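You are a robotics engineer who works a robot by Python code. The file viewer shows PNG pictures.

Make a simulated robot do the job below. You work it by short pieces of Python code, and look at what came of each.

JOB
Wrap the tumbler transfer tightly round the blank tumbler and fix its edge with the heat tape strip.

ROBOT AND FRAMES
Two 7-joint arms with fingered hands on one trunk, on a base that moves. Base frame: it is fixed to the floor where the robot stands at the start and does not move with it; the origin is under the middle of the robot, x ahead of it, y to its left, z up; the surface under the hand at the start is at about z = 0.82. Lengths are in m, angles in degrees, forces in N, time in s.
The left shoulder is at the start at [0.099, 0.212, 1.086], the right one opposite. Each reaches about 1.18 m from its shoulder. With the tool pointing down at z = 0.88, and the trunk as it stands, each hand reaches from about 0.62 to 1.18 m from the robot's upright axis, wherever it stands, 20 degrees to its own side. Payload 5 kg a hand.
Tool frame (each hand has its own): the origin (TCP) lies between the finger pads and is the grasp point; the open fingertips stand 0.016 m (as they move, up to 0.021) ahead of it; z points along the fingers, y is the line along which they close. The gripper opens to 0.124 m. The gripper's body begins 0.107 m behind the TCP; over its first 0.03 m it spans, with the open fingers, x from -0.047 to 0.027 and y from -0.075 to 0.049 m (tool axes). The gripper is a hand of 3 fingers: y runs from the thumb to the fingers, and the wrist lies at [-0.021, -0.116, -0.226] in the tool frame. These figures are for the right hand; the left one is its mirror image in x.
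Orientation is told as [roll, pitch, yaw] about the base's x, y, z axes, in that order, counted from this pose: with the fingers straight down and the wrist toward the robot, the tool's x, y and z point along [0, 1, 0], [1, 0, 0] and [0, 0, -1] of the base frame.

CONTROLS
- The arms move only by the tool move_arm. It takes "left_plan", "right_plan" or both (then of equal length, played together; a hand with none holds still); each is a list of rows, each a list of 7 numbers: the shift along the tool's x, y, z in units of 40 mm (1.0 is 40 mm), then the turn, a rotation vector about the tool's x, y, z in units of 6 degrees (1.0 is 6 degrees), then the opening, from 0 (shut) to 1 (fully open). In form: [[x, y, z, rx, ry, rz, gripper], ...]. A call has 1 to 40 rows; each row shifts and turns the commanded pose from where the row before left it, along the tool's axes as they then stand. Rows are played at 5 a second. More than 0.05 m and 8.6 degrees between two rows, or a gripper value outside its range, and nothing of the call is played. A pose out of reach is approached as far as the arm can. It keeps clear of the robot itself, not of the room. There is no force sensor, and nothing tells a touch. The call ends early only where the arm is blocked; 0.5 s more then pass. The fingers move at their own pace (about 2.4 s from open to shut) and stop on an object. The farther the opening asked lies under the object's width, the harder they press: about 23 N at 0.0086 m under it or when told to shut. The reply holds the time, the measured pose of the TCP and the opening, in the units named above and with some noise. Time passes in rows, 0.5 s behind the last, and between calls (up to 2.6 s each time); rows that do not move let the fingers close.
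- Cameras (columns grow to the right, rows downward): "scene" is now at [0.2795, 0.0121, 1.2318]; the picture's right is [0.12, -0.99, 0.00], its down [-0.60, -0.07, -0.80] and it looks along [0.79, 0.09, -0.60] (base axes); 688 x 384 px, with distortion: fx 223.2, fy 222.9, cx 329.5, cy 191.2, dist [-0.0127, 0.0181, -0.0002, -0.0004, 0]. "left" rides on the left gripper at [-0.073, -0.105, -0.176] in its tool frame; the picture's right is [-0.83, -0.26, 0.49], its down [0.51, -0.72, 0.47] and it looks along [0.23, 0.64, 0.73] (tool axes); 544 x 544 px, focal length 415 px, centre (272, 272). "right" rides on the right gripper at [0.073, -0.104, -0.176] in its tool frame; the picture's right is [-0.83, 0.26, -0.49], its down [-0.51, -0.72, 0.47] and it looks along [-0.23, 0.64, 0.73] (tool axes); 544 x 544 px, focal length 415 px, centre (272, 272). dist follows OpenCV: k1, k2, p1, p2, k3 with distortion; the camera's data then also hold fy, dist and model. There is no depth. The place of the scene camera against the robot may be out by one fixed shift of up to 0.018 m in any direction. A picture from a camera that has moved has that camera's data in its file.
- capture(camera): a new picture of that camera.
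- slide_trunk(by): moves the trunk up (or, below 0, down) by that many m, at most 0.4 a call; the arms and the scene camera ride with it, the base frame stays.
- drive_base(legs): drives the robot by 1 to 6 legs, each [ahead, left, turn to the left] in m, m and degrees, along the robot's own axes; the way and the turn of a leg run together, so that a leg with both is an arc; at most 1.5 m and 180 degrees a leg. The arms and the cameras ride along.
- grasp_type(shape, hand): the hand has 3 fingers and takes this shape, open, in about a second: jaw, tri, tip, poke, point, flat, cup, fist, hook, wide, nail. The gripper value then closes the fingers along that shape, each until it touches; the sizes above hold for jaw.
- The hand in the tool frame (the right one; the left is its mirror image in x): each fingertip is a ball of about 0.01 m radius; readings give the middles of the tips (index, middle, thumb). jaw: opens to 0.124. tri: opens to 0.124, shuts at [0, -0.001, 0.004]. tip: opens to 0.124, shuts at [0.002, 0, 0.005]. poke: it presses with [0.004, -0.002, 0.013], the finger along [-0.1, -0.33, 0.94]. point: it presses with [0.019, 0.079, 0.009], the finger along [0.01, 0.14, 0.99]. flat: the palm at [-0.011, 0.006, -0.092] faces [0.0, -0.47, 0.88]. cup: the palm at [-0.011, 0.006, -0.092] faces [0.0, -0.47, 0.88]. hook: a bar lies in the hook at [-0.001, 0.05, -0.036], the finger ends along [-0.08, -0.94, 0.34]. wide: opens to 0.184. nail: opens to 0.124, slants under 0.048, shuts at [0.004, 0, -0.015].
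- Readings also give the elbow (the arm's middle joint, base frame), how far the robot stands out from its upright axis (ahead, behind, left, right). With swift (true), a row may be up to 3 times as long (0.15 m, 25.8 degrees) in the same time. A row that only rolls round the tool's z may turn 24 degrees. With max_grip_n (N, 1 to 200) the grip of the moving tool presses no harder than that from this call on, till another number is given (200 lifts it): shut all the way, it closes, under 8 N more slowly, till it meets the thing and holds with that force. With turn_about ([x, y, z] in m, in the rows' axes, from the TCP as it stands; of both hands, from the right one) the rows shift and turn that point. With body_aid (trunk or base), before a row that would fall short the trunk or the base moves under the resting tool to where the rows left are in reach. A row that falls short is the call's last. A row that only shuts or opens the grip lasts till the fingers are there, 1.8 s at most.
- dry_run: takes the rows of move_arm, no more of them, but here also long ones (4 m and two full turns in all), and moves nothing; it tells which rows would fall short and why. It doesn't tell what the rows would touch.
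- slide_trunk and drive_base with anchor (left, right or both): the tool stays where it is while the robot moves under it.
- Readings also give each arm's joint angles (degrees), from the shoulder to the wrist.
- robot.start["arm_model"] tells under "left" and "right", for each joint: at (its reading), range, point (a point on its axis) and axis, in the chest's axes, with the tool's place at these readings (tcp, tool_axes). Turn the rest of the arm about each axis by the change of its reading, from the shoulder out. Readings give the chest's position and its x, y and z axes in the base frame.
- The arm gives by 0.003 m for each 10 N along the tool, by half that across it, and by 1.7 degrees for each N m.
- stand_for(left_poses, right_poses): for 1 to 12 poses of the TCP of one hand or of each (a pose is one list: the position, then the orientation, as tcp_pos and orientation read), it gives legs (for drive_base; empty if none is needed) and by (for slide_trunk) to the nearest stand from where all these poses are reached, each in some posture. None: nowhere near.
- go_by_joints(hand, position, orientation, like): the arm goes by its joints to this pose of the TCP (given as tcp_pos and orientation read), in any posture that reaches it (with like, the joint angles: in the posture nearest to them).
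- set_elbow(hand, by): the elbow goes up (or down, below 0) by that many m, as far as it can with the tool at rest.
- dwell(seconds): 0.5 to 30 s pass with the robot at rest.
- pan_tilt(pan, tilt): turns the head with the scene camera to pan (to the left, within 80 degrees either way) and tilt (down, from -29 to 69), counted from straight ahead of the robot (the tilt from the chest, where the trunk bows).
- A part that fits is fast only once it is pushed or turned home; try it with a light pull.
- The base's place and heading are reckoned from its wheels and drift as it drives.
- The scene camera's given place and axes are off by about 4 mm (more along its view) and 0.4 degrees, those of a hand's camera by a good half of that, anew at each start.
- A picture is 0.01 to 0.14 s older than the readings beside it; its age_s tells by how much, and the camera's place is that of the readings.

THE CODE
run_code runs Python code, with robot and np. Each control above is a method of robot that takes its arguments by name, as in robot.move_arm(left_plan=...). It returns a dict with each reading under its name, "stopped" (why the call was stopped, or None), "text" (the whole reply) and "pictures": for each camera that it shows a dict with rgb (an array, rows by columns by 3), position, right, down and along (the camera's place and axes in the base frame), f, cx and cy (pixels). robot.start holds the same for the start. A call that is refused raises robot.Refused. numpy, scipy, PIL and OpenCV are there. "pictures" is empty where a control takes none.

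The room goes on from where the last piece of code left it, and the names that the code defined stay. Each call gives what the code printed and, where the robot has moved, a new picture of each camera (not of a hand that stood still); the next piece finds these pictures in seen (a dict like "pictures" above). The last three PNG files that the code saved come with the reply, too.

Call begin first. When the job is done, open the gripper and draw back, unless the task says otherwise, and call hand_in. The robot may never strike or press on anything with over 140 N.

Request:
begin()

```text
The code runs in /workdir/runs/start0.
clock: 0.0
left_tcp_pos: [0.7384, 0.3776, 1.1275]
left_orientation: [0.1, 0.0, 0.0]
left_finger_gap: 0.1236
left_shape: jaw
left_fingertips: [[-0.0089, 0.0711, 0.0042], [0.0159, 0.0707, 0.0049], [0.0, -0.0716, 0.0021]]
left_joint angles: [103.6, 46.9, -18.5, 105.3, 56.8, -115.2, 26.4]
left_elbow: [0.4214, 0.5557, 0.9875]
right_tcp_pos: [0.6273, -0.111, 1.0914]
right_orientation: [0.0, -0.2, -0.1]
right_finger_gap: 0.1235
right_shape: jaw
right_fingertips: [[0.0094, 0.0704, 0.004], [-0.016, 0.0722, 0.0048], [-0.0003, -0.0717, 0.0015]]
right_joint angles: [121.0, 40.5, -49.7, 126.5, -110.9, 115.0, -109.9]
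right_elbow: [0.4805, -0.5019, 1.0738]
trunk travel left (down, up): [-0.275, 0.288]
robot x, y, heading: [0.0042, 0.0003, -0.0]
stands out: [0.833, 0.297, 0.648, 0.594]
chest position: [0.0829, -0.0001, 1.0989]
chest axes: [[0.8074, 0.0, -0.59], [0.0, 1.0, 0.0], [0.59, 0.0, 0.8074]]
head pan, tilt: [6.8, 36.8]
at 0 s; pictures: scene, right, left
```

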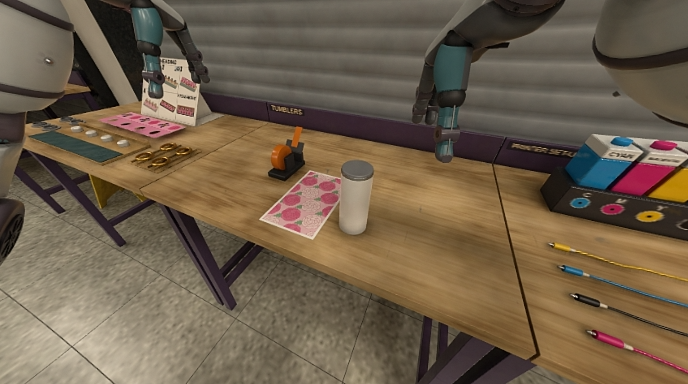

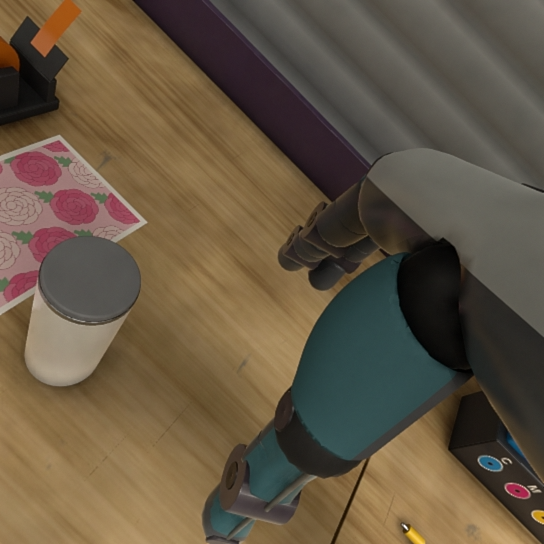

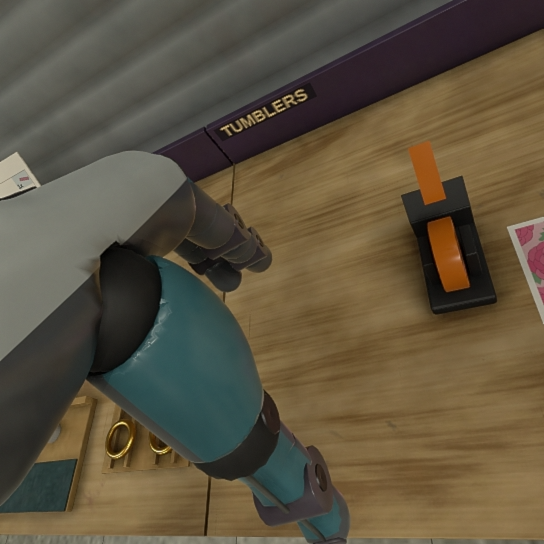

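```python
from PIL import Image
import cv2, json
S=robot.start
for k,v in S.items():
    if k not in('pictures','text'): print(k, v)
for c,p in S['pictures'].items():
    print(c,{k:v for k,v in p.items() if k!='rgb'})
def crop(p,box,s,name):
    im=Image.fromarray(p['rgb'] if isinstance(p,dict) else p).crop(box)
    im=im.resize((int(im.width*s),int(im.height*s)),Image.BICUBIC); im.save(name)
crop(S['pictures']['scene'],(240,110,400,250),6,'a.png')
crop(S['pictures']['right'],(0,0,200,400),3,'b.png')
crop(S['pictures']['left'],(370,120,544,340),4,'c.png')
```

```text
stopped None
clock 0.0
left_tcp_pos [0.7384, 0.3776, 1.1275]
left_orientation [0.1, 0.0, 0.0]
left_finger_gap 0.1236
left_shape jaw
left_fingertips [[-0.0089, 0.0711, 0.0042], [0.0159, 0.0707, 0.0049], [0.0, -0.0716, 0.0021]]
left_joint angles [103.6, 46.9, -18.5, 105.3, 56.8, -115.2, 26.4]
left_elbow [0.4214, 0.5557, 0.9875]
right_tcp_pos [0.6273, -0.111, 1.0914]
right_orientation [0.0, -0.2, -0.1]
right_finger_gap 0.1235
right_shape jaw
right_fingertips [[0.0094, 0.0704, 0.004], [-0.016, 0.0722, 0.0048], [-0.0003, -0.0717, 0.0015]]
right_joint angles [121.0, 40.5, -49.7, 126.5, -110.9, 115.0, -109.9]
right_elbow [0.4805, -0.5019, 1.0738]
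trunk travel left (down, up) [-0.275, 0.288]
robot x, y, heading [0.0042, 0.0003, -0.0]
stands out [0.833, 0.297, 0.648, 0.594]
chest position [0.0829, -0.0001, 1.0989]
chest axes [[0.8074, 0.0, -0.59], [0.0, 1.0, 0.0], [0.59, 0.0, 0.8074]]
head pan, tilt [6.8, 36.8]
arm_model {'left': {'at': [103.56, 46.88, -18.52, 105.27, 56.83, -115.17, 26.38], 'range': [[-66.0, 170.0], [-23.0, 147.0], [-147.0, 147.0], [2.0, 144.0], [-164.0, 164.0], [-115.0, 115.0], [-172.0, 172.0]], 'point': [[0.02, 0.1279, 0.0], [0.02, 0.2117, 0.0], [0.1154, 0.3165, 0.023], [0.338, 0.5531, 0.1117], [0.3368, 0.5196, 0.2536], [0.2851, 0.3989, 0.5237], [0.3377, 0.3989, 0.5078]], 'axis': [[0.0, -1.0, 0.0], [-0.2345, 0.0, 0.9721], [-0.6645, -0.7299, -0.1603], [0.7473, -0.6482, -0.1466], [0.172, 0.4017, -0.8995], [-0.1285, -0.8961, -0.4248], [-0.9571, -0.0001, 0.2897]], 'slides': [False, False, False, False, False, False, False], 'tcp': [0.5117, 0.3776, 0.41], 'tool_axes': [[-0.0003, 1.0, -0.0005], [0.8074, 0.0006, 0.59], [0.59, -0.0003, -0.8074]]}, 'right': {'at': [121.01, 40.5, -49.68, 126.52, -110.88, 114.95, -109.93], 'range': [[-66.0, 170.0], [-23.0, 147.0], [-147.0, 147.0], [2.0, 144.0], [-164.0, 164.0], [-115.0, 115.0], [-172.0, 172.0]], 'point': [[0.02, -0.128, 0.0], [0.02, -0.2117, 0.0], [0.1135, -0.305, 0.0562], [0.335, -0.5016, 0.2165], [0.3113, -0.3875, 0.3041], [0.2168, -0.1316, 0.4295], [0.2695, -0.1316, 0.4136]], 'axis': [[0.0, -1.0, 0.0], [0.5152, 0.0, -0.857], [0.6517, -0.6495, 0.3918], [-0.753, -0.492, 0.4369], [-0.3146, 0.8524, 0.4176], [-0.2715, 0.3407, -0.9001], [0.9574, 0.0, -0.2888]], 'slides': [False, False, False, False, False, False, False], 'tcp': [0.4435, -0.1102, 0.316], 'tool_axes': [[0.0, 1.0, -0.0002], [0.8068, 0.0001, 0.5908], [0.5908, -0.0001, -0.8068]]}}
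scene {'position': array([0.2795, 0.0121, 1.2318]), 'right': array([ 0.1178, -0.993 ,  0.    ]), 'down': array([-0.5952, -0.0706, -0.8005]), 'along': array([ 0.7949,  0.0943, -0.5993]), 'f': 223.2, 'cx': 329.5, 'cy': 191.2, 'fy': 222.9, 'dist': array([-0.0127,  0.0181, -0.0002, -0.0004,  0.    ]), 'model': 'radial', 'age_s': 0.073}
right {'position': array([ 0.5218, -0.0376,  1.2677]), 'right': array([ 0.261 , -0.829 ,  0.4945]), 'down': array([-0.7204, -0.5082, -0.4718]), 'along': array([ 0.6425, -0.233 , -0.73  ]), 'f': 415.2, 'cx': 272.0, 'cy': 272.0, 'age_s': 0.079}
left {'position': array([0.6348, 0.3036, 1.304 ]), 'right': array([-0.2606, -0.8309, -0.4917]), 'down': array([-0.7219,  0.5059, -0.4721]), 'along': array([ 0.641 ,  0.2319, -0.7317]), 'f': 415.2, 'cx': 272.0, 'cy': 272.0, 'age_s': 0.086}
at 0 s; pictures: a.png, b.png, c.png
```

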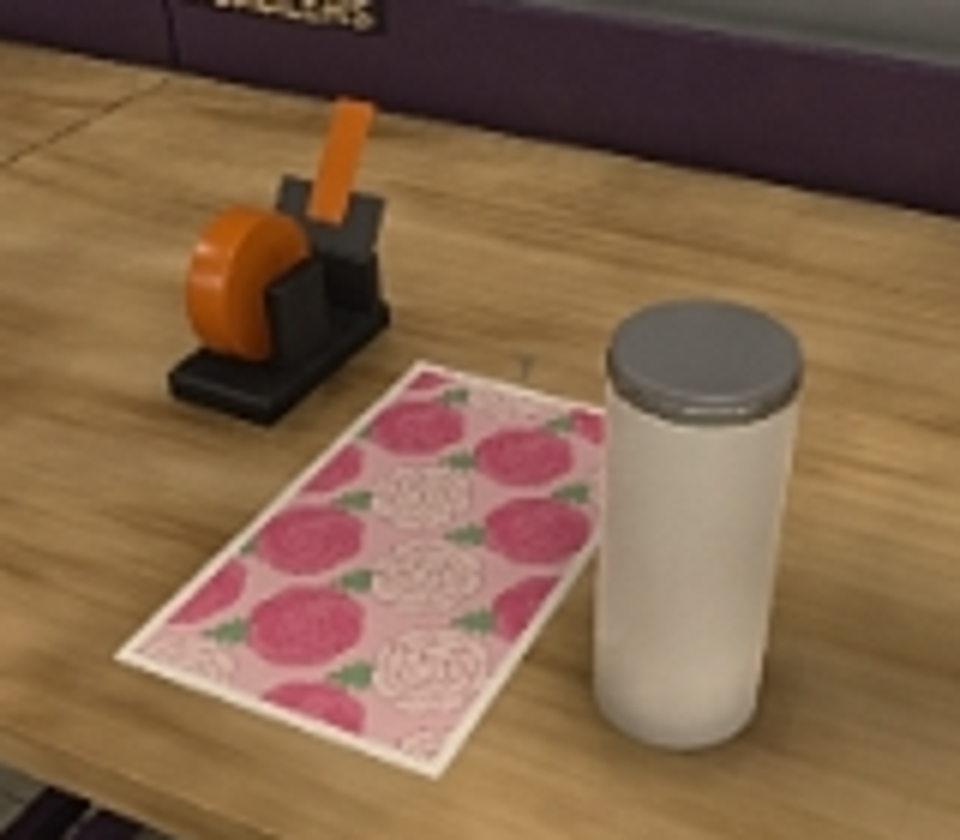

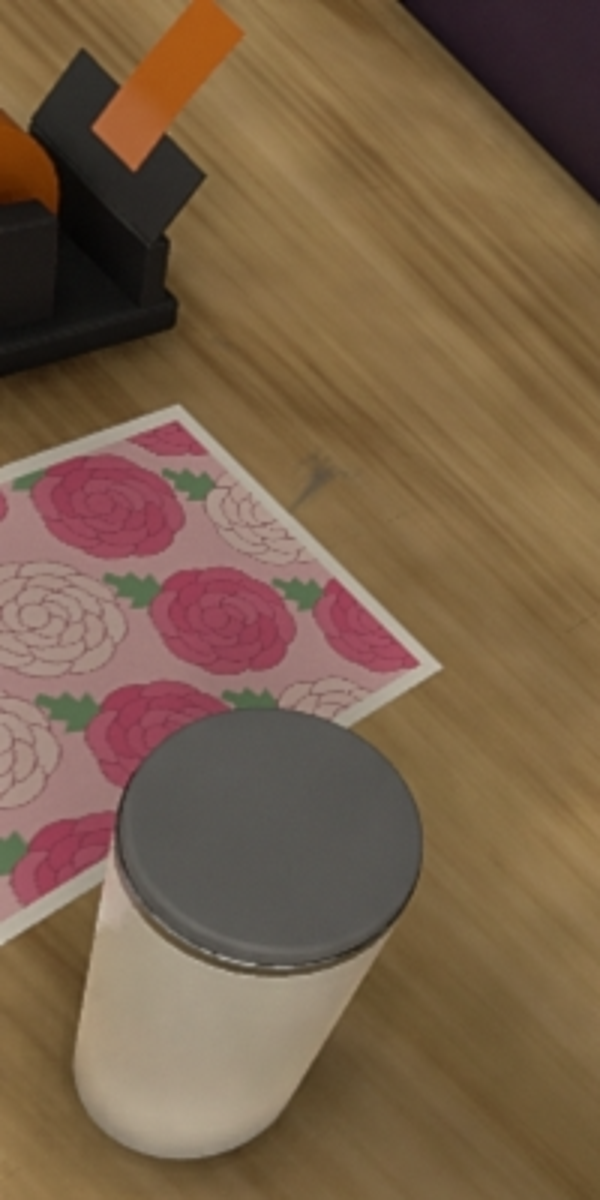

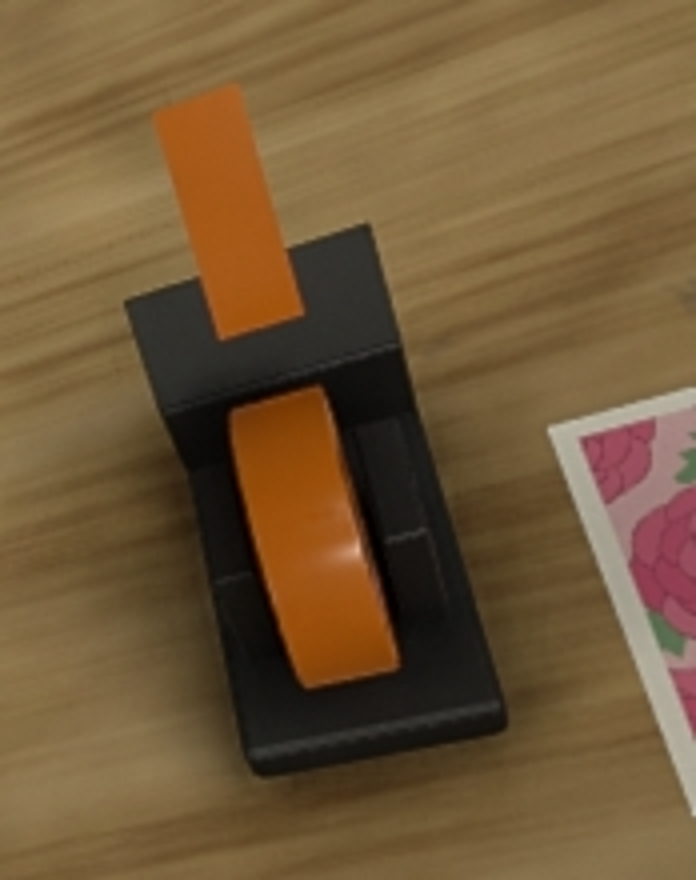

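```python
from scipy.spatial.transform import Rotation as Rot
np.set_printoptions(precision=4,suppress=True,linewidth=150)
def ray(p,u,v):
    fx=p['f']; fy=p.get('fy',fx)
    if 'dist' in p and p['dist'] is not None:
        K=np.array([[fx,0,p['cx']],[0,fy,p['cy']],[0,0,1.]])
        x,y=cv2.undistortPoints(np.array([[[u,v]]],float),K,np.array(p['dist'],float))[0,0]
    else: x=(u-p['cx'])/fx; y=(v-p['cy'])/fy
    d=np.array(p['along'])+x*np.array(p['right'])+y*np.array(p['down'])
    return np.array(p['position']),d/np.linalg.norm(d)
def onz(p,u,v,z):
    o,d=ray(p,u,v); return o+d*(z-o[2])/d[2]
def proj(p,X):
    X=np.atleast_2d(X)-np.array(p['position'])
    z=X@np.array(p['along']); x=X@np.array(p['right'])/z; y=X@np.array(p['down'])/z
    if 'dist' in p and p['dist'] is not None:
        k1,k2,p1,p2,k3=p['dist']; r2=x*x+y*y; k=1+k1*r2+k2*r2**2+k3*r2**3
        x,y=x*k+2*p1*x*y+p2*(r2+2*x*x), y*k+p1*(r2+2*y*y)+2*p2*x*y
    return np.stack([p['f']*x+p['cx'],p.get('fy',p['f'])*y+p['cy']],1)
def tri(*obs):
    A=np.zeros((3,3));b=np.zeros(3);R=[]
    for p,u,v in obs:
        o,d=ray(p,u,v);M=np.eye(3)-np.outer(d,d);A+=M;b+=M@o;R.append((o,M))
    X=np.linalg.solve(A,b)
    return X,[round(float(np.linalg.norm(M@(X-o))),4) for o,M in R]
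P0=S['pictures'];sc,ri,le=P0['scene'],P0['right'],P0['left']
def s6(u,v):return (sc,240+u/6,110+v/6)
def r3(u,v):return (ri,u/3,v/3)
def l4(u,v):return (le,370+u/4,120+v/4)
print('sheet far left',tri(s6(418,360),r3(179,404),l4(548,427)))
for n,o in dict(fl=s6(418,360),nl=s6(113,657),nr=s6(437,778),flr=r3(179,404),frr=r3(443,667),fll=l4(548,427)).items(): print(n,onz(*o,0.82))
print('tape TL',tri(s6(338,98),l4(154,113)))
print('tape TR',tri(s6(376,103),r3(244,34),l4(239,83)))
print('tape BL',tri(s6(307,217),r3(92,128),l4(219,340)))
print('tape BR',tri(s6(342,224),r3(135,171),l4(305,314)))
print('plate TL',tri(s6(284,175),r3(82,48),l4(125,302)))
print('plate TR',tri(s6(386,198),r3(206,176),l4(369,224)))
print('plate BR',tri(s6(372,256),r3(152,243),l4(402,346)))
print('lid',tri(s6(706,353),r3(270,830)))
print('table edge',onz(sc,140,192,.82),onz(sc,533,359,.82), 'back',onz(sc,268,122,.82),onz(sc,493,164,.82))
```

```text
sheet far left (array([0.9199, 0.156 , 0.8295]), [0.0034, 0.0031, 0.0026])
fl [0.9415 0.1611 0.82  ]
nl [0.6801 0.2471 0.82  ]
nr [0.6291 0.0936 0.82  ]
flr [0.9264 0.1568 0.82  ]
frr [0.8763 0.0038 0.82  ]
fll [0.9237 0.1554 0.82  ]
tape TL (array([0.996 , 0.212 , 0.9538]), [0.0026, 0.0026])
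tape TR (array([0.9915, 0.1886, 0.9512]), [0.0043, 0.0023, 0.0036])
tape BL (array([0.9604, 0.2254, 0.8955]), [0.0031, 0.0021, 0.0029])
tape BR (array([0.9522, 0.2027, 0.8962]), [0.0032, 0.0023, 0.003])
plate TL (array([0.9781, 0.2421, 0.912 ]), [0.0036, 0.0022, 0.0032])
plate TR (array([0.9568, 0.1776, 0.9108]), [0.0036, 0.0025, 0.0031])
plate BR (array([0.9355, 0.184 , 0.8843]), [0.0049, 0.0026, 0.005])
lid (array([ 0.6693, -0.0005,  0.9986]), [0.0019, 0.0019])
table edge [0.7532 0.6521 0.82  ] [ 0.438  -0.2814  0.82  ] back [1.3927 0.4705 0.82  ] [ 1.0629 -0.5021  0.82  ]
at 0 s; pictures: none, as the robot has not moved
```

```python
R0=np.array([[0,1,0],[1,0,0],[0,0,-1.]]).T
def o2R(o): return Rot.from_euler('xyz',o,degrees=True).as_matrix()@R0
def R2o(R): return Rot.from_matrix(R@R0.T).as_euler('xyz',degrees=True)
def Rax(ax,deg): ax=np.array(ax,float); return Rot.from_rotvec(ax/np.linalg.norm(ax)*np.radians(deg)).as_matrix()
AM=S['arm_model']
def fk(h,q,full=False):
    m=AM[h];R=np.eye(3);t=np.zeros(3);pts=[]
    for i in range(7):
        p=np.array(m['point'][i]);Ri=Rax(m['axis'][i],q[i]-m['at'][i])
        pts.append(R@p+t)
        t=R@(p-Ri@p)+t;R=R@Ri
    P=R@np.array(m['tcp'])+t;RR=R@np.array(m['tool_axes']).T
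    return (P,RR,pts) if full else (P,RR)
C=np.array(S['chest axes']).T;cp=np.array(S['chest position'])
for h in('left','right'):
    P,RR,pts=fk(h,AM[h]['at'],True);print(cp+C@P,R2o(C@RR));print(np.array([cp+C@x for x in pts]))
print([m for m in dir(robot) if not m.startswith('_')])
r=robot.dry_run(right_plan=[[0,0,1,0,0,0,1]]);print(r['text'])
```

```text
[0.7379 0.3775 1.128 ] [-0.0151  0.      0.0326]
[[0.099  0.1278 1.0871]
 [0.099  0.2116 1.0871]
 [0.1896 0.3164 1.0494]
 [0.4217 0.553  0.9897]
 [0.5045 0.5195 1.1049]
 [0.6221 0.3988 1.3535]
 [0.6552 0.3988 1.3097]]
[ 0.6274 -0.1103  1.0924] [-0.0075 -0.0573  0.0062]
[[ 0.099  -0.1281  1.0871]
 [ 0.099  -0.2118  1.0871]
 [ 0.2077 -0.3051  1.0773]
 [ 0.4811 -0.5017  1.0761]
 [ 0.5137 -0.3876  1.1608]
 [ 0.5113 -0.1317  1.3178]
 [ 0.5445 -0.1317  1.2738]]
['Refused', 'start']
every row is in reach
right fingertips at the last pose, as now bent (base frame): [[0.698, -0.101, 1.048], [0.699, -0.126, 1.047], [0.555, -0.11, 1.049]]
at 0 s; pictures: scene
```

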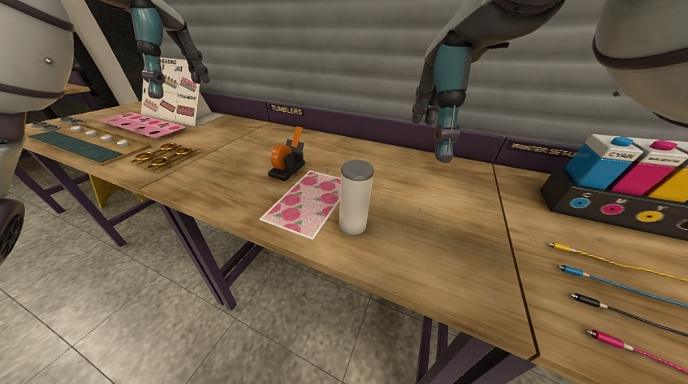

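```python
r=robot.pan_tilt(pan=75,tilt=55);Image.fromarray(r['pictures']['scene']['rgb']).save('a.png')
r=robot.pan_tilt(pan=0,tilt=68);Image.fromarray(r['pictures']['scene']['rgb']).save('b.png')
r=robot.pan_tilt(pan=0,tilt=40);print(r['text'])
```

```text
Traceback (most recent call last):
  File "code4", line 2, in <module>
    r=robot.pan_tilt(pan=75,tilt=55);Image.fromarray(r['pictures']['scene']['rgb']).save('a.png')
                                                     ~~~~~~~~~~~~~^^^^^^^^^
KeyError: 'scene'
at 2 s; pictures: scene
```

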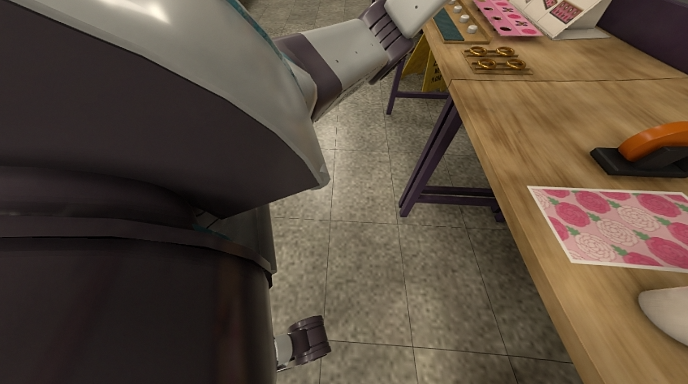

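```python
robot.pan_tilt(pan=0,tilt=42)
r=robot.drive_base(legs=[[-0.06,0.0,-18.6],[-0.02,0.33,0]]);print(r['text'])
```

```text
clock: 8.6
left_tcp_pos: [0.8468, 0.4421, 1.1273]
left_orientation: [0.0, 0.0, -18.9]
left_finger_gap: 0.1236
left_shape: jaw
left_fingertips: [[-0.0089, 0.0711, 0.0042], [0.0159, 0.0707, 0.0049], [0.0, -0.0716, 0.0021]]
left_joint angles: [103.6, 46.9, -18.5, 105.3, 56.8, -115.2, 26.4]
left_elbow: [0.605, 0.7105, 0.9864]
right_tcp_pos: [0.5839, 0.0172, 1.0906]
right_orientation: [0.0, 0.0, -18.9]
right_finger_gap: 0.1237
right_shape: jaw
right_fingertips: [[0.0094, 0.0704, 0.004], [-0.016, 0.0722, 0.0048], [-0.0003, -0.0717, 0.0015]]
right_joint angles: [121.0, 40.5, -49.7, 126.5, -110.9, 114.9, -109.9]
right_elbow: [0.3174, -0.3043, 1.0734]
trunk travel left (down, up): [-0.275, 0.288]
robot x, y, heading: [0.0225, 0.3248, -19.0]
stands out: [0.833, 0.297, 0.649, 0.594]
chest position: [0.1053, 0.2983, 1.0981]
chest axes: [[0.7634, -0.2628, -0.59], [0.3253, 0.9456, -0.0003], [0.558, -0.1917, 0.8074]]
head pan, tilt: [0.0, 42.0]
at 9 s; pictures: scene, right, left
```

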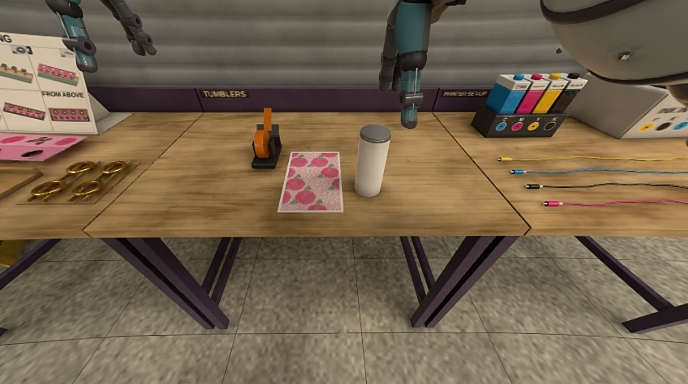

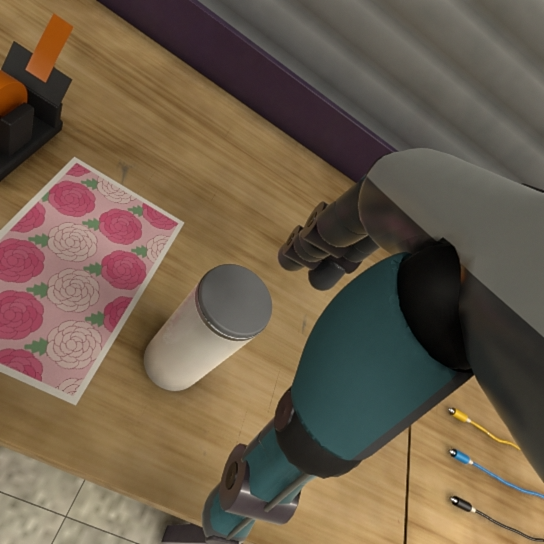

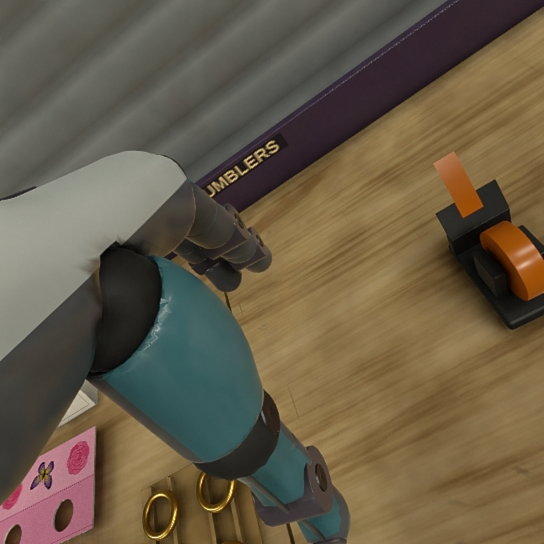

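```python
HD=-18.6; RW=Rax([0,0,1],HD); OW=np.array([0.0225,0.3248,0])
def b2w(P): return (np.array(P)-OW)@RW
def w2b(P): return np.array(P)@RW.T+OW
def pw(p):
    q=dict(p);q['position']=b2w(p['position'])
    for k in('right','down','along'): q[k]=np.array(p[k])@RW
    return q
ST={}
def upd(r):
    global PIC
    for k,v in r.items():
        if k not in('pictures',): ST[k]=v
    for c,p in r.get('pictures',{}).items(): PIC[c]=pw(p)
    return r
PIC={}
upd(r)
def meas(h): return b2w(ST[h+'_tcp_pos']),RW.T@o2R(ST[h+'_orientation'])
CMD={h:list(meas(h))+[1.0] for h in('left','right')}
def cap(c):
    r=robot.capture(camera=c);upd(r);return PIC[c]
def tips(h):
    P,R=meas(h);return np.array(ST[h+'_fingertips'])@R.T+P
def show(h):
    P,R=meas(h);Pc,Rc,g=CMD[h]
    print(h,'P',P,'o',R2o(R).round(1),'gap',ST[h+'_finger_gap'],'err mm',((P-Pc)*1000).round(1),'deg',round(np.degrees(Rot.from_matrix(Rc.T@R).magnitude()),1),'q',ST[h+'_joint angles'],'elb',b2w(ST[h+'_elbow']).round(3))
def interp(a,b,step=0.02,ang=5,n=None):
    P,R,g=a;P2,R2,g2=b
    rv=Rot.from_matrix(R.T@R2).as_rotvec()
    if n is None: n=max(1,int(np.ceil(np.linalg.norm(P2-P)/step-1e-6)),int(np.ceil(np.degrees(np.linalg.norm(rv))/ang-1e-6)))
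    return [[P+(P2-P)*i/n,R@Rot.from_rotvec(rv*i/n).as_matrix(),g+(g2-g)*i/n] for i in range(1,n+1)]
def rows(start,poses):
    out=[];P,R,_=start
    for P2,R2,g in poses:
        out.append([float(x) for x in list(R.T@(P2-P)/0.04)+list(np.degrees(Rot.from_matrix(R.T@R2).as_rotvec())/6)]+[float(np.clip(g,0,1))]);P,R=P2,R2
    return out
def play(paths,quiet=False,**kw):
    n=max(len(p) for p in paths.values())
    paths={h:list(p)+[p[-1]]*(n-len(p)) for h,p in paths.items()}
    for i in range(0,n,40):
        a={h+'_plan':rows(CMD[h],p[i:i+40]) for h,p in paths.items()}
        r=upd(robot.move_arm(**a,**kw))
        for h,p in paths.items(): CMD[h]=list(p[i:i+40][-1])
        if r['stopped'] or 'short' in r['text']:
            print('STOPPED',r['stopped'],[l for l in r['text'].split('\n') if 'short' in l])
            for h in paths: show(h);CMD[h][0],CMD[h][1]=meas(h)
            return False
    if not quiet:
        for h in paths: show(h)
    return True
def path(h,*wps,step=0.02,ang=5):
    a=CMD[h];out=[]
    for w in wps:
        w=list(w)+[None]*(3-len(w))
        b=[a[0] if w[0] is None else np.array(w[0],float),a[1] if w[1] is None else (np.array(w[1]) if np.ndim(w[1])==2 else o2R(w[1])),a[2] if w[2] is None else w[2]]
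        out+=interp(a,b,step,ang);a=b
    return out
def go(h,P=None,R=None,g=None,step=0.02,ang=5,**kw): return play({h:path(h,(P,R,g),step=step,ang=ang)},**kw)
def dry(h,*wps):
    r=robot.dry_run(**{h+'_plan':rows(CMD[h],path(h,*wps,step=0.045,ang=8))[:40]});print(r['text'])
for c in seen: PIC[c]=pw(seen[c])
ri=PIC['right'];sc=PIC['scene'];le=PIC['left']
for n,o in dict(fl=(ri,75,157.5),fr=(ri,183.5,223),nr=(ri,76,404),sfl=(sc,290.5,152),sfr=(sc,340,152),snl=(sc,278,211.5),snr=(sc,343,212),e1=(sc,90,235),e2=(sc,528,234),e3=(ri,0,443),e4=(ri,200,522)).items(): print(n,onz(*o,0.82))
show('left');show('right')
print([b2w(x) for x in([0.9264,0.1568,.82],[0.8763,0.0038,.82],[0.6693,-0.0005,1],[0.994,0.2,0.952],[0.956,0.214,0.896])])
```

```text
fl [0.9131 0.1197 0.82  ]
fr [ 0.9127 -0.0396  0.82  ]
nr [ 0.6435 -0.0409  0.82  ]
sfl [0.9238 0.1255 0.82  ]
sfr [ 0.9227 -0.0404  0.82  ]
snl [0.6528 0.1228 0.82  ]
snr [ 0.6501 -0.0363  0.82  ]
e1 [0.586  0.5221 0.82  ]
e2 [ 0.5812 -0.4438  0.82  ]
e3 [ 0.5897 -0.0031  0.82  ]
e4 [ 0.592  -0.2001  0.82  ]
left P [0.7438 0.3741 1.1273] o [ 0.   0.  -0.3] gap 0.1236 err mm [0. 0. 0.] deg 0.0 q [103.6, 46.9, -18.5, 105.3, 56.8, -115.2, 26.4] elb [0.429 0.551 0.986]
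right P [ 0.6302 -0.1125  1.0906] o [ 0.   0.  -0.3] gap 0.1237 err mm [0. 0. 0.] deg 0.0 q [121.0, 40.5, -49.7, 126.5, -110.9, 114.9, -109.9] elb [ 0.48  -0.502  1.073]
[array([0.9103, 0.1291, 0.82  ]), array([ 0.9116, -0.0319,  0.82  ]), array([ 0.7168, -0.102 ,  1.    ]), array([0.9606, 0.1916, 0.952 ]), array([0.9201, 0.1927, 0.896 ])]
at 9 s; pictures: none, as the robot has not moved
```

```python
V=[]  # stored views
V.append(('r0',PIC['right']));V.append(('l0',PIC['left']))
play({'right':path('right',([0.70,-0.28,1.08],[0,-10,15]),step=0.03),'left':path('left',([0.74,0.24,1.05],[0,0,0]),step=0.03)})
print(list(PIC), ST['text'])
V.append(('r1',cap('right')));V.append(('l1',cap('left')))
```

```text
right P [ 0.6983 -0.2824  1.0798] o [ -0.2 -10.1  15.1] gap 0.1237 err mm [-1.7 -2.4 -0.2] deg 0.2 q [117.8, 67.8, -52.6, 121.7, -105.5, 79.1, -143.7] elb [ 0.305 -0.644  1.079]
left P [0.7396 0.2396 1.0498] o [ 0.  -0.1 -0.3] gap 0.1236 err mm [-0.4 -0.4 -0.2] deg 0.3 q [109.0, 49.7, -41.8, 114.9, 61.2, -103.9, 47.2] elb [0.428 0.56  1.009]
['scene', 'right', 'left'] clock: 10.4
left_tcp_pos: [0.7999, 0.316, 1.0498]
left_orientation: [0.0, -0.1, -18.9]
left_finger_gap: 0.1236
left_shape: jaw
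left_fingertips: [[-0.0089, 0.0711, 0.0042], [0.0159, 0.0707, 0.0049], [0.0, -0.0716, 0.0021]]
left_joint angles: [109.0, 49.7, -41.8, 114.9, 61.2, -103.9, 47.2]
left_elbow: [0.6062, 0.7188, 1.0092]
right_tcp_pos: [0.5942, -0.1656, 1.0798]
right_orientation: [-0.2, -10.1, -3.5]
right_finger_gap: 0.1237
right_shape: jaw
right_fingertips: [[0.0094, 0.0704, 0.004], [-0.016, 0.0722, 0.0048], [-0.0003, -0.0717, 0.0015]]
right_joint angles: [117.8, 67.8, -52.6, 121.7, -105.5, 79.1, -143.7]
right_elbow: [0.1063, -0.3829, 1.0794]
left joints allow a turn about the tool's z of: [210.0, -130.0]
right joints allow a turn about the tool's z of: [320.0, -20.0]
trunk travel left (down, up): [-0.275, 0.288]
robot x, y, heading: [0.0225, 0.3248, -19.0]
stands out: [0.831, 0.298, 0.657, 0.735]
chest position: [0.1042, 0.2959, 1.0962]
chest axes: [[0.7628, -0.2624, -0.591], [0.3253, 0.9456, 0.0], [0.5588, -0.1922, 0.8067]]
head pan, tilt: [0.0, 42.0]
at 10 s; pictures: scene, right, left
```

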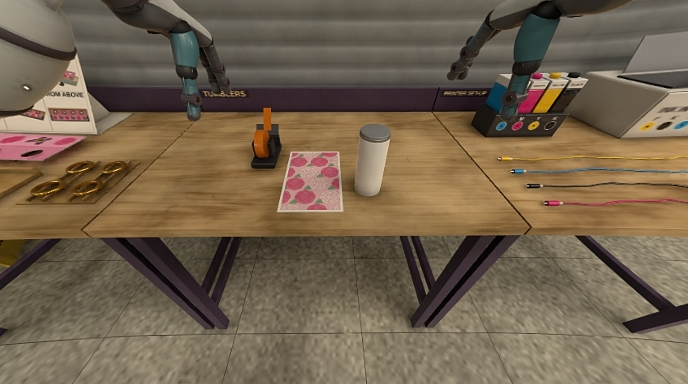

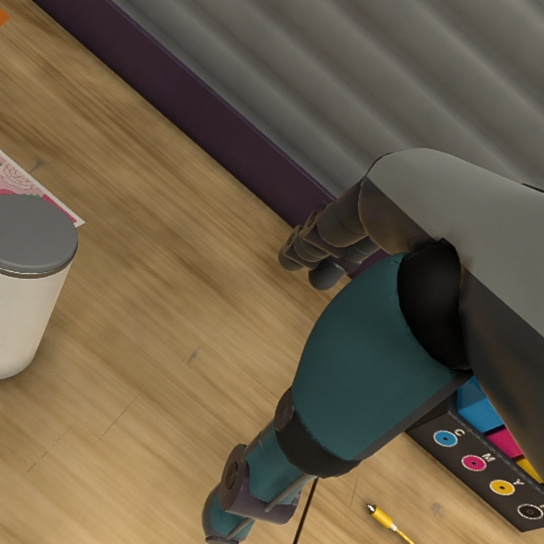

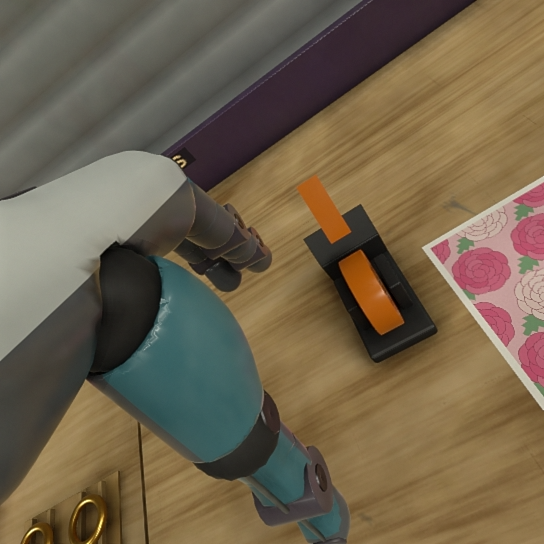

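```python
dry('left',([0.85,0.33,1.05],[0,-10,-30]),([1.0,0.31,0.96],[0,-20,-55]))
```

```text
every row is in reach
left fingertips at the last pose, as now bent (base frame): [[1.08, 0.231, 0.98], [1.104, 0.238, 0.979], [1.05, 0.363, 0.933]]
at 10 s; pictures: scene
```

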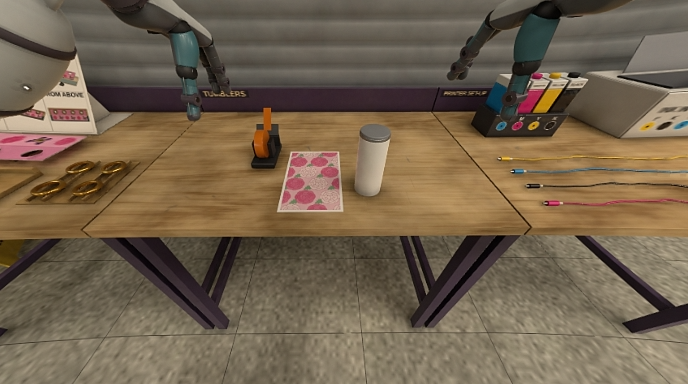

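```python
play({'left':path('left',([0.85,0.33,1.05],[0,-10,-30]),([1.0,0.31,0.96],[0,-20,-55]),step=0.025)})
V.append(('l2',cap('left')))
print(proj(PIC['left'],[[0.96,0.19,0.95],[0.92,0.19,0.895]]))
```

```text
left P [0.9993 0.309  0.9619] o [  0.1 -20.  -55.2] gap 0.1236 err mm [-0.7 -1.   1.9] deg 0.2 q [106.4, 34.4, -31.9, 54.9, 89.7, -76.2, -48.4] elb [0.496 0.464 0.975]
[[409.184  213.4643]
 [505.9716 266.8162]]
at 14 s; pictures: scene, left
```

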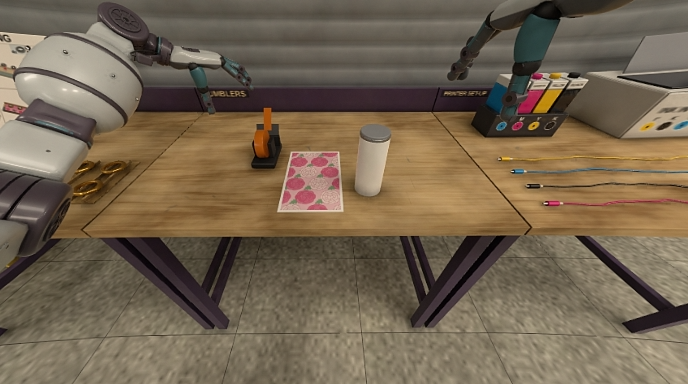

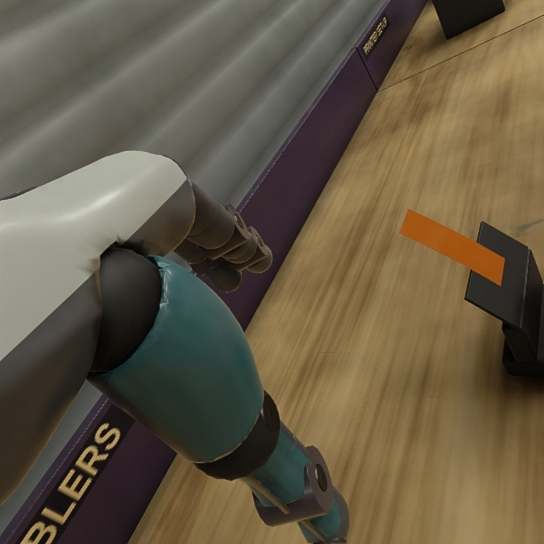

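```python
D=dict(V)
crop(D['l2'],(384,190,544,330),6,'a.png')
crop(D['l1'],(280,160,400,280),7,'b.png')
crop(D['r0'],(0,0,100,120),7,'c.png')
```

```text
at 14 s; pictures: a.png, b.png, c.png
```

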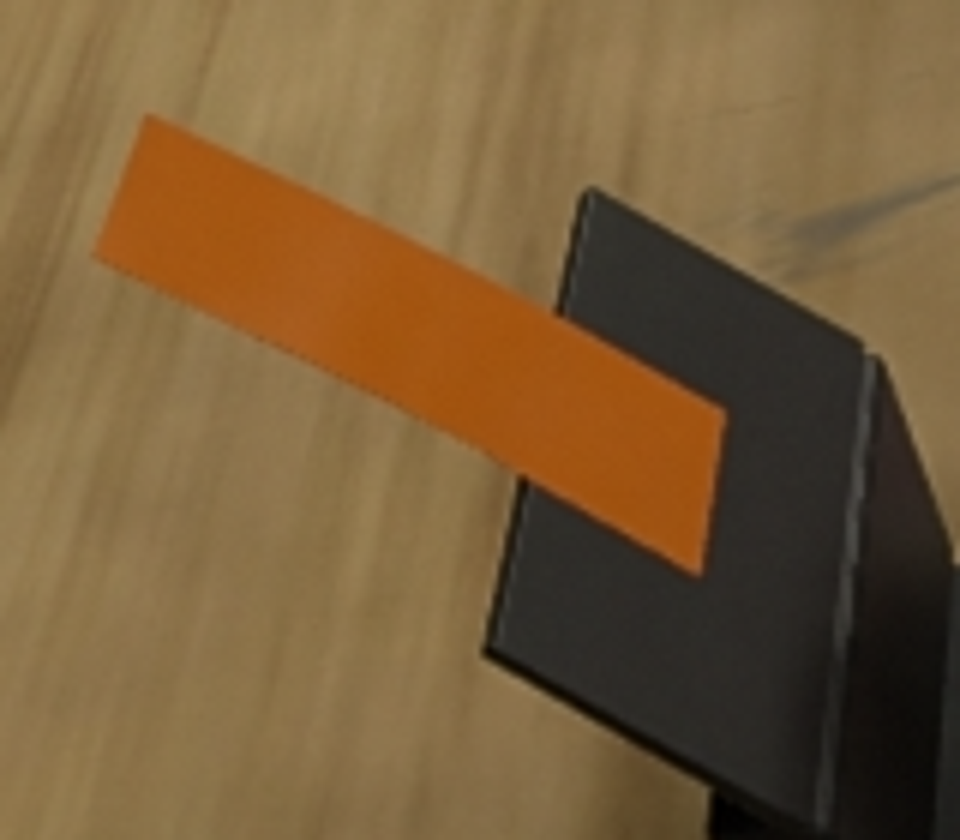

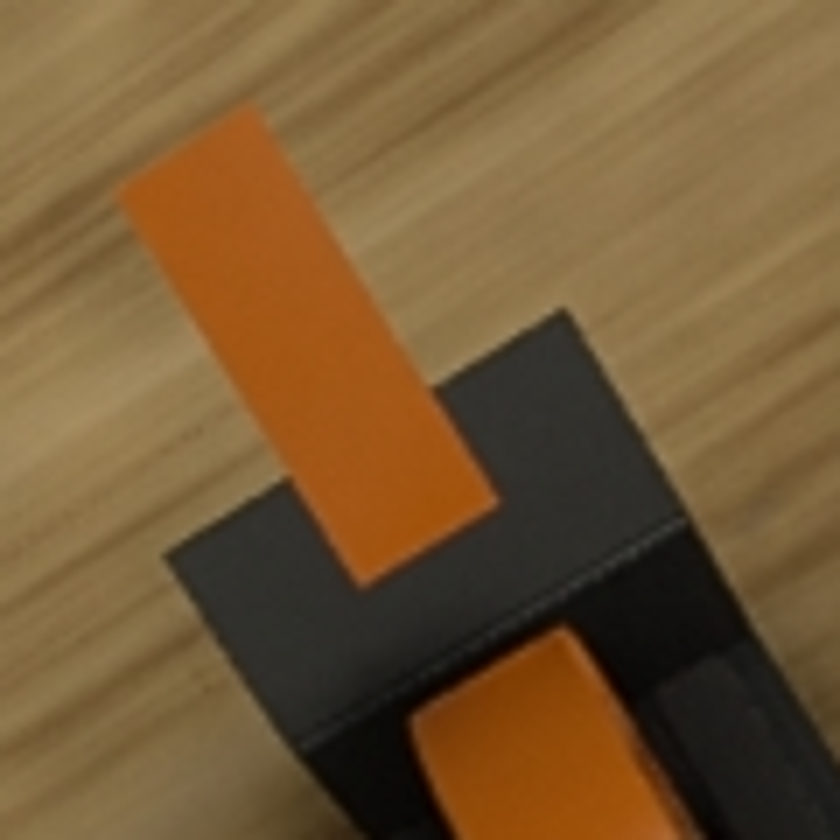

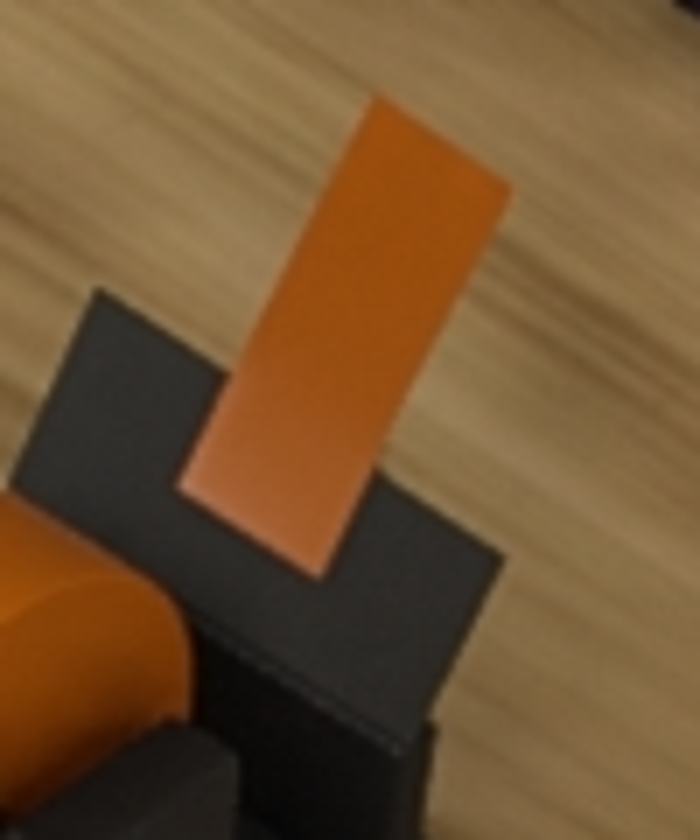

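```python
A=lambda u,v:(D['l2'],384+u/6,190+v/6)
B=lambda u,v:(D['l1'],280+u/7,160+v/7)
Cc=lambda u,v:(D['r0'],u/7,v/7)
TP={}
for n,o in dict(TL=(A(94,256),B(116,192),Cc(376,92)),TR=(A(147,114),B(253,100),Cc(514,188)),BL=(A(701,576),B(362,588),Cc(176,486)),BR=(A(726,410),B(499,502),Cc(321,581)),pTL=(A(483,653),B(163,555),Cc(98,287)),pTR=(A(589,187),B(564,309),Cc(506,557))).items():
    X,e=tri(*o);TP[n]=X;print(n,X,e,tri(*o[:2]))
t=(TP['TL']+TP['TR'])/2;b=(TP['BL']+TP['BR'])/2;print(t,b,np.linalg.norm(t-b),np.degrees(np.arctan2((t-b)[2],(t-b)[0])),np.linalg.norm(TP['TL']-TP['TR']))
print(tri((D['l1'],422.5,247),(D['r0'],75,157.5)))
```

```text
TL [0.9676 0.1993 0.9445] [0.0012, 0.0022, 0.0032] (array([0.9658, 0.2004, 0.9442]), [0.0004, 0.0004])
TR [0.9674 0.1757 0.9445] [0.0012, 0.0019, 0.003] (array([0.9658, 0.1768, 0.9442]), [0.0003, 0.0003])
BL [0.9243 0.2003 0.8899] [0.001, 0.0021, 0.0031] (array([0.9229, 0.201 , 0.8893]), [0.0006, 0.0006])
BR [0.9242 0.1759 0.8897] [0.0011, 0.0021, 0.003] (array([0.9226, 0.1772, 0.89  ]), [0.0005, 0.0005])
pTL [0.9376 0.2229 0.905 ] [0.0009, 0.0022, 0.0031] (array([0.9362, 0.2237, 0.9047]), [0.0006, 0.0006])
pTR [0.9361 0.1532 0.9055] [0.0011, 0.0024, 0.0032] (array([0.9343, 0.1548, 0.9058]), [0.0006, 0.0006])
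[0.9675 0.1875 0.9445] [0.9242 0.1881 0.8898] 0.06976068672127479 51.658591292392025 0.023582948583210497
(array([0.9111, 0.1202, 0.8192]), [0.0021, 0.0021])
at 14 s; pictures: none, as the robot has not moved
```

```python
play({'left':path('left',([0.88,0.30,1.04],[0,-10,-25]),([0.76,0.15,1.03],[0,0,0]),step=0.025)})
V.append(('l3',cap('left')))
go('left',[0.76,0.07,0.96])
for g in (0.8,0.6,0.4,0.2,0.0,0.6):
    go('left',g=g,quiet=True);upd(robot.dwell(seconds=0.5));print(g,ST['left_finger_gap'],ST['left_fingertips'])
V.append(('l4',cap('left')))
Image.fromarray(dict(V)['l3']['rgb']).save('a.png')
```

```text
left P [0.7582 0.1504 1.0302] o [ 0.  -0.1  0.1] gap 0.1236 err mm [-1.8  0.4  0.2] deg 0.1 q [111.5, 40.9, -48.5, 113.3, 56.1, -105.2, 54.0] elb [0.48  0.502 1.014]
left P [0.7606 0.0678 0.9607] o [0.1 0.  0.1] gap 0.1236 err mm [ 0.6 -2.2  0.7] deg 0.1 q [110.5, 35.6, -57.8, 113.8, 50.6, -101.8, 62.1] elb [0.503 0.462 0.993]
0.8 0.0988 [[-0.0081, 0.0594, 0.0049], [0.0154, 0.0598, 0.0047], [0.0, -0.0595, 0.0038]]
0.6 0.0746 [[-0.0081, 0.0457, 0.0052], [0.0157, 0.047, 0.0054], [0.0004, -0.048, 0.0039]]
0.4 0.0506 [[-0.008, 0.0338, 0.0053], [0.0151, 0.0341, 0.0048], [0.0004, -0.035, 0.0031]]
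0.2 0.0233 [[-0.0078, 0.0216, 0.0051], [0.0156, 0.0222, 0.0049], [0.0003, -0.0235, 0.0043]]
0.0 0.0 [[-0.0086, 0.0055, 0.0051], [0.0152, 0.0024, 0.003], [0.0012, -0.0063, 0.0038]]
0.6 0.0738 [[-0.0079, 0.0472, 0.0049], [0.016, 0.0464, 0.0054], [-0.0003, -0.0481, 0.0039]]
at 30 s; pictures: scene, left, a.png
```

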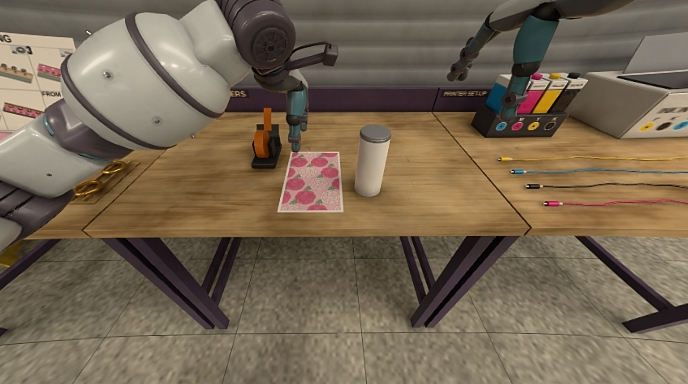

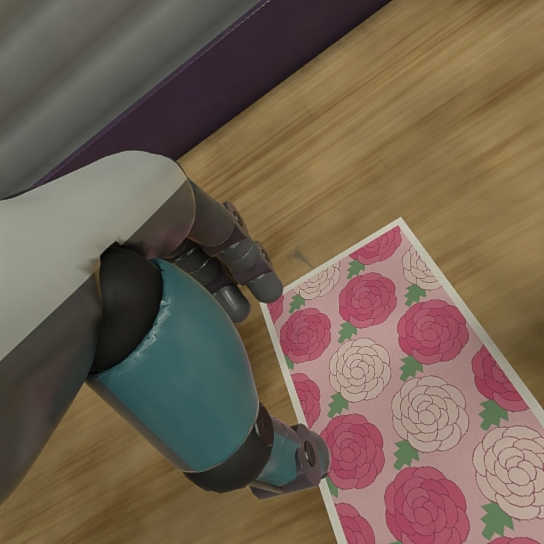

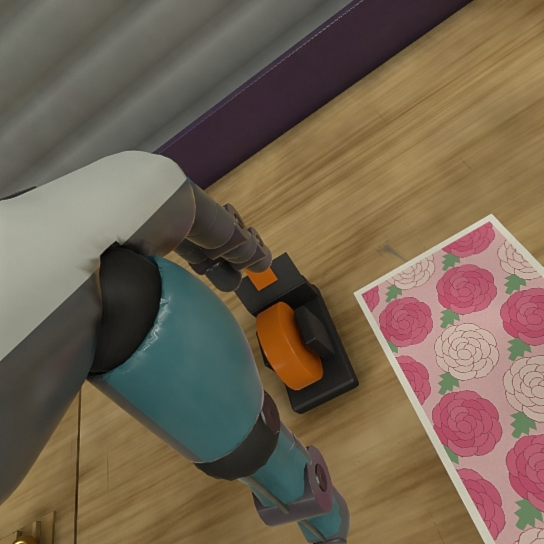

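```python
D=dict(V)
print(tri((D['l1'],422.5,247),(D['l3'],354.5,293),(D['r0'],75,157.5)))
print(tri((D['l3'],492.5,214),(D['l4'],401,217.5),(D['r0'],183.5,223),(D['r1'],85,222.5)))
go('left',[0.77,0.055,0.85],[0,-0.7,0])
for z in (0.842,0.839,0.837,0.835,0.834,0.833):
    go('left',[0.77,0.055,z],quiet=True);upd(robot.dwell(seconds=0.5));print(z,meas('left')[0],tips('left')[:,2],ST['left_fingertips'])
```

```text
(array([0.9095, 0.1198, 0.82  ]), [0.0017, 0.0017, 0.0028])
(array([ 0.9084, -0.0398,  0.8224]), [0.0012, 0.0011, 0.0017, 0.0008])
left P [0.7719 0.0545 0.8501] o [ 0.4 -0.9 -0. ] gap 0.0738 err mm [ 1.9 -0.5  0.1] deg 0.4 q [102.8, 35.8, -63.2, 113.5, 41.4, -94.1, 64.2] elb [0.482 0.465 0.942]
0.842 [0.7702 0.0541 0.8415] [0.8373 0.8369 0.8368] [[-0.0079, 0.0472, 0.0049], [0.016, 0.0464, 0.0054], [-0.0003, -0.0481, 0.0039]]
0.839 [0.7691 0.0546 0.8387] [0.8343 0.8339 0.8342] [[-0.0079, 0.0472, 0.0049], [0.016, 0.0464, 0.0054], [-0.0003, -0.0481, 0.0039]]
0.837 [0.7707 0.0534 0.8377] [0.8334 0.833  0.8331] [[-0.0079, 0.0472, 0.0049], [0.016, 0.0464, 0.0054], [-0.0003, -0.0481, 0.0039]]
0.835 [0.7701 0.0543 0.8355] [0.831  0.8306 0.8312] [[-0.0079, 0.0472, 0.0049], [0.016, 0.0464, 0.0054], [-0.0003, -0.0481, 0.0039]]
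0.834 [0.77   0.0542 0.8354] [0.8308 0.8304 0.8312] [[-0.0079, 0.0472, 0.0049], [0.016, 0.0464, 0.0054], [-0.0003, -0.0481, 0.0039]]
0.833 [0.77   0.0542 0.8353] [0.8307 0.8303 0.8311] [[-0.0079, 0.0472, 0.0049], [0.016, 0.0464, 0.0054], [-0.0003, -0.0481, 0.0039]]
at 38 s; pictures: scene, left
```

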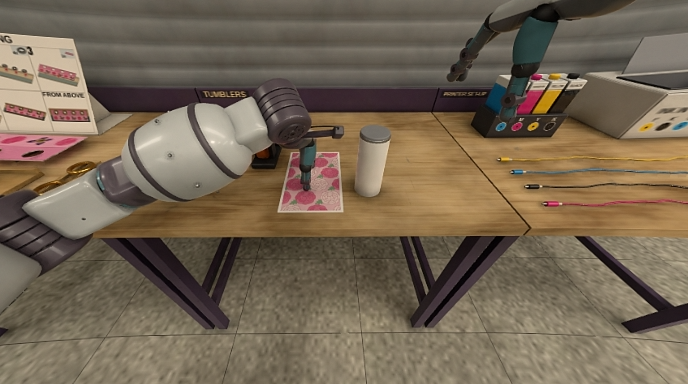

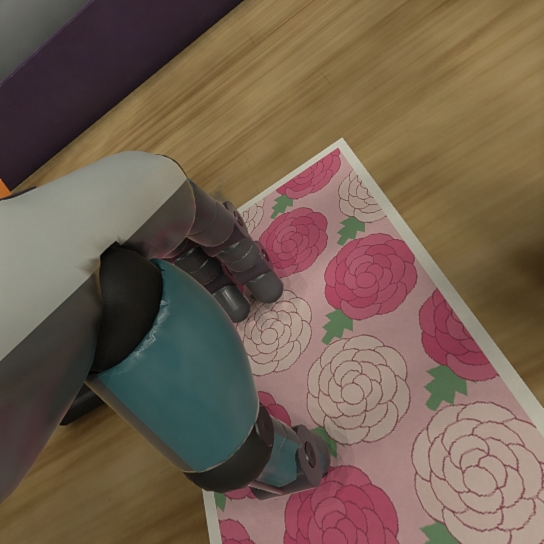

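```python
go('left',[0.77,0.055,0.834],quiet=True)
go('left',[0.72,0.055,0.834],step=0.008)
p=cap('left');print(onz(p,342,138,.8207))
```

```text
left P [0.721  0.0556 0.8365] o [ 0.1 -0.6 -0. ] gap 0.0747 err mm [1.  0.6 2.5] deg 0.1 q [100.3, 37.7, -63.4, 120.8, 40.4, -96.9, 68.2] elb [0.473 0.477 0.928]
[ 0.8608 -0.038   0.8207]
at 40 s; pictures: scene, left
```

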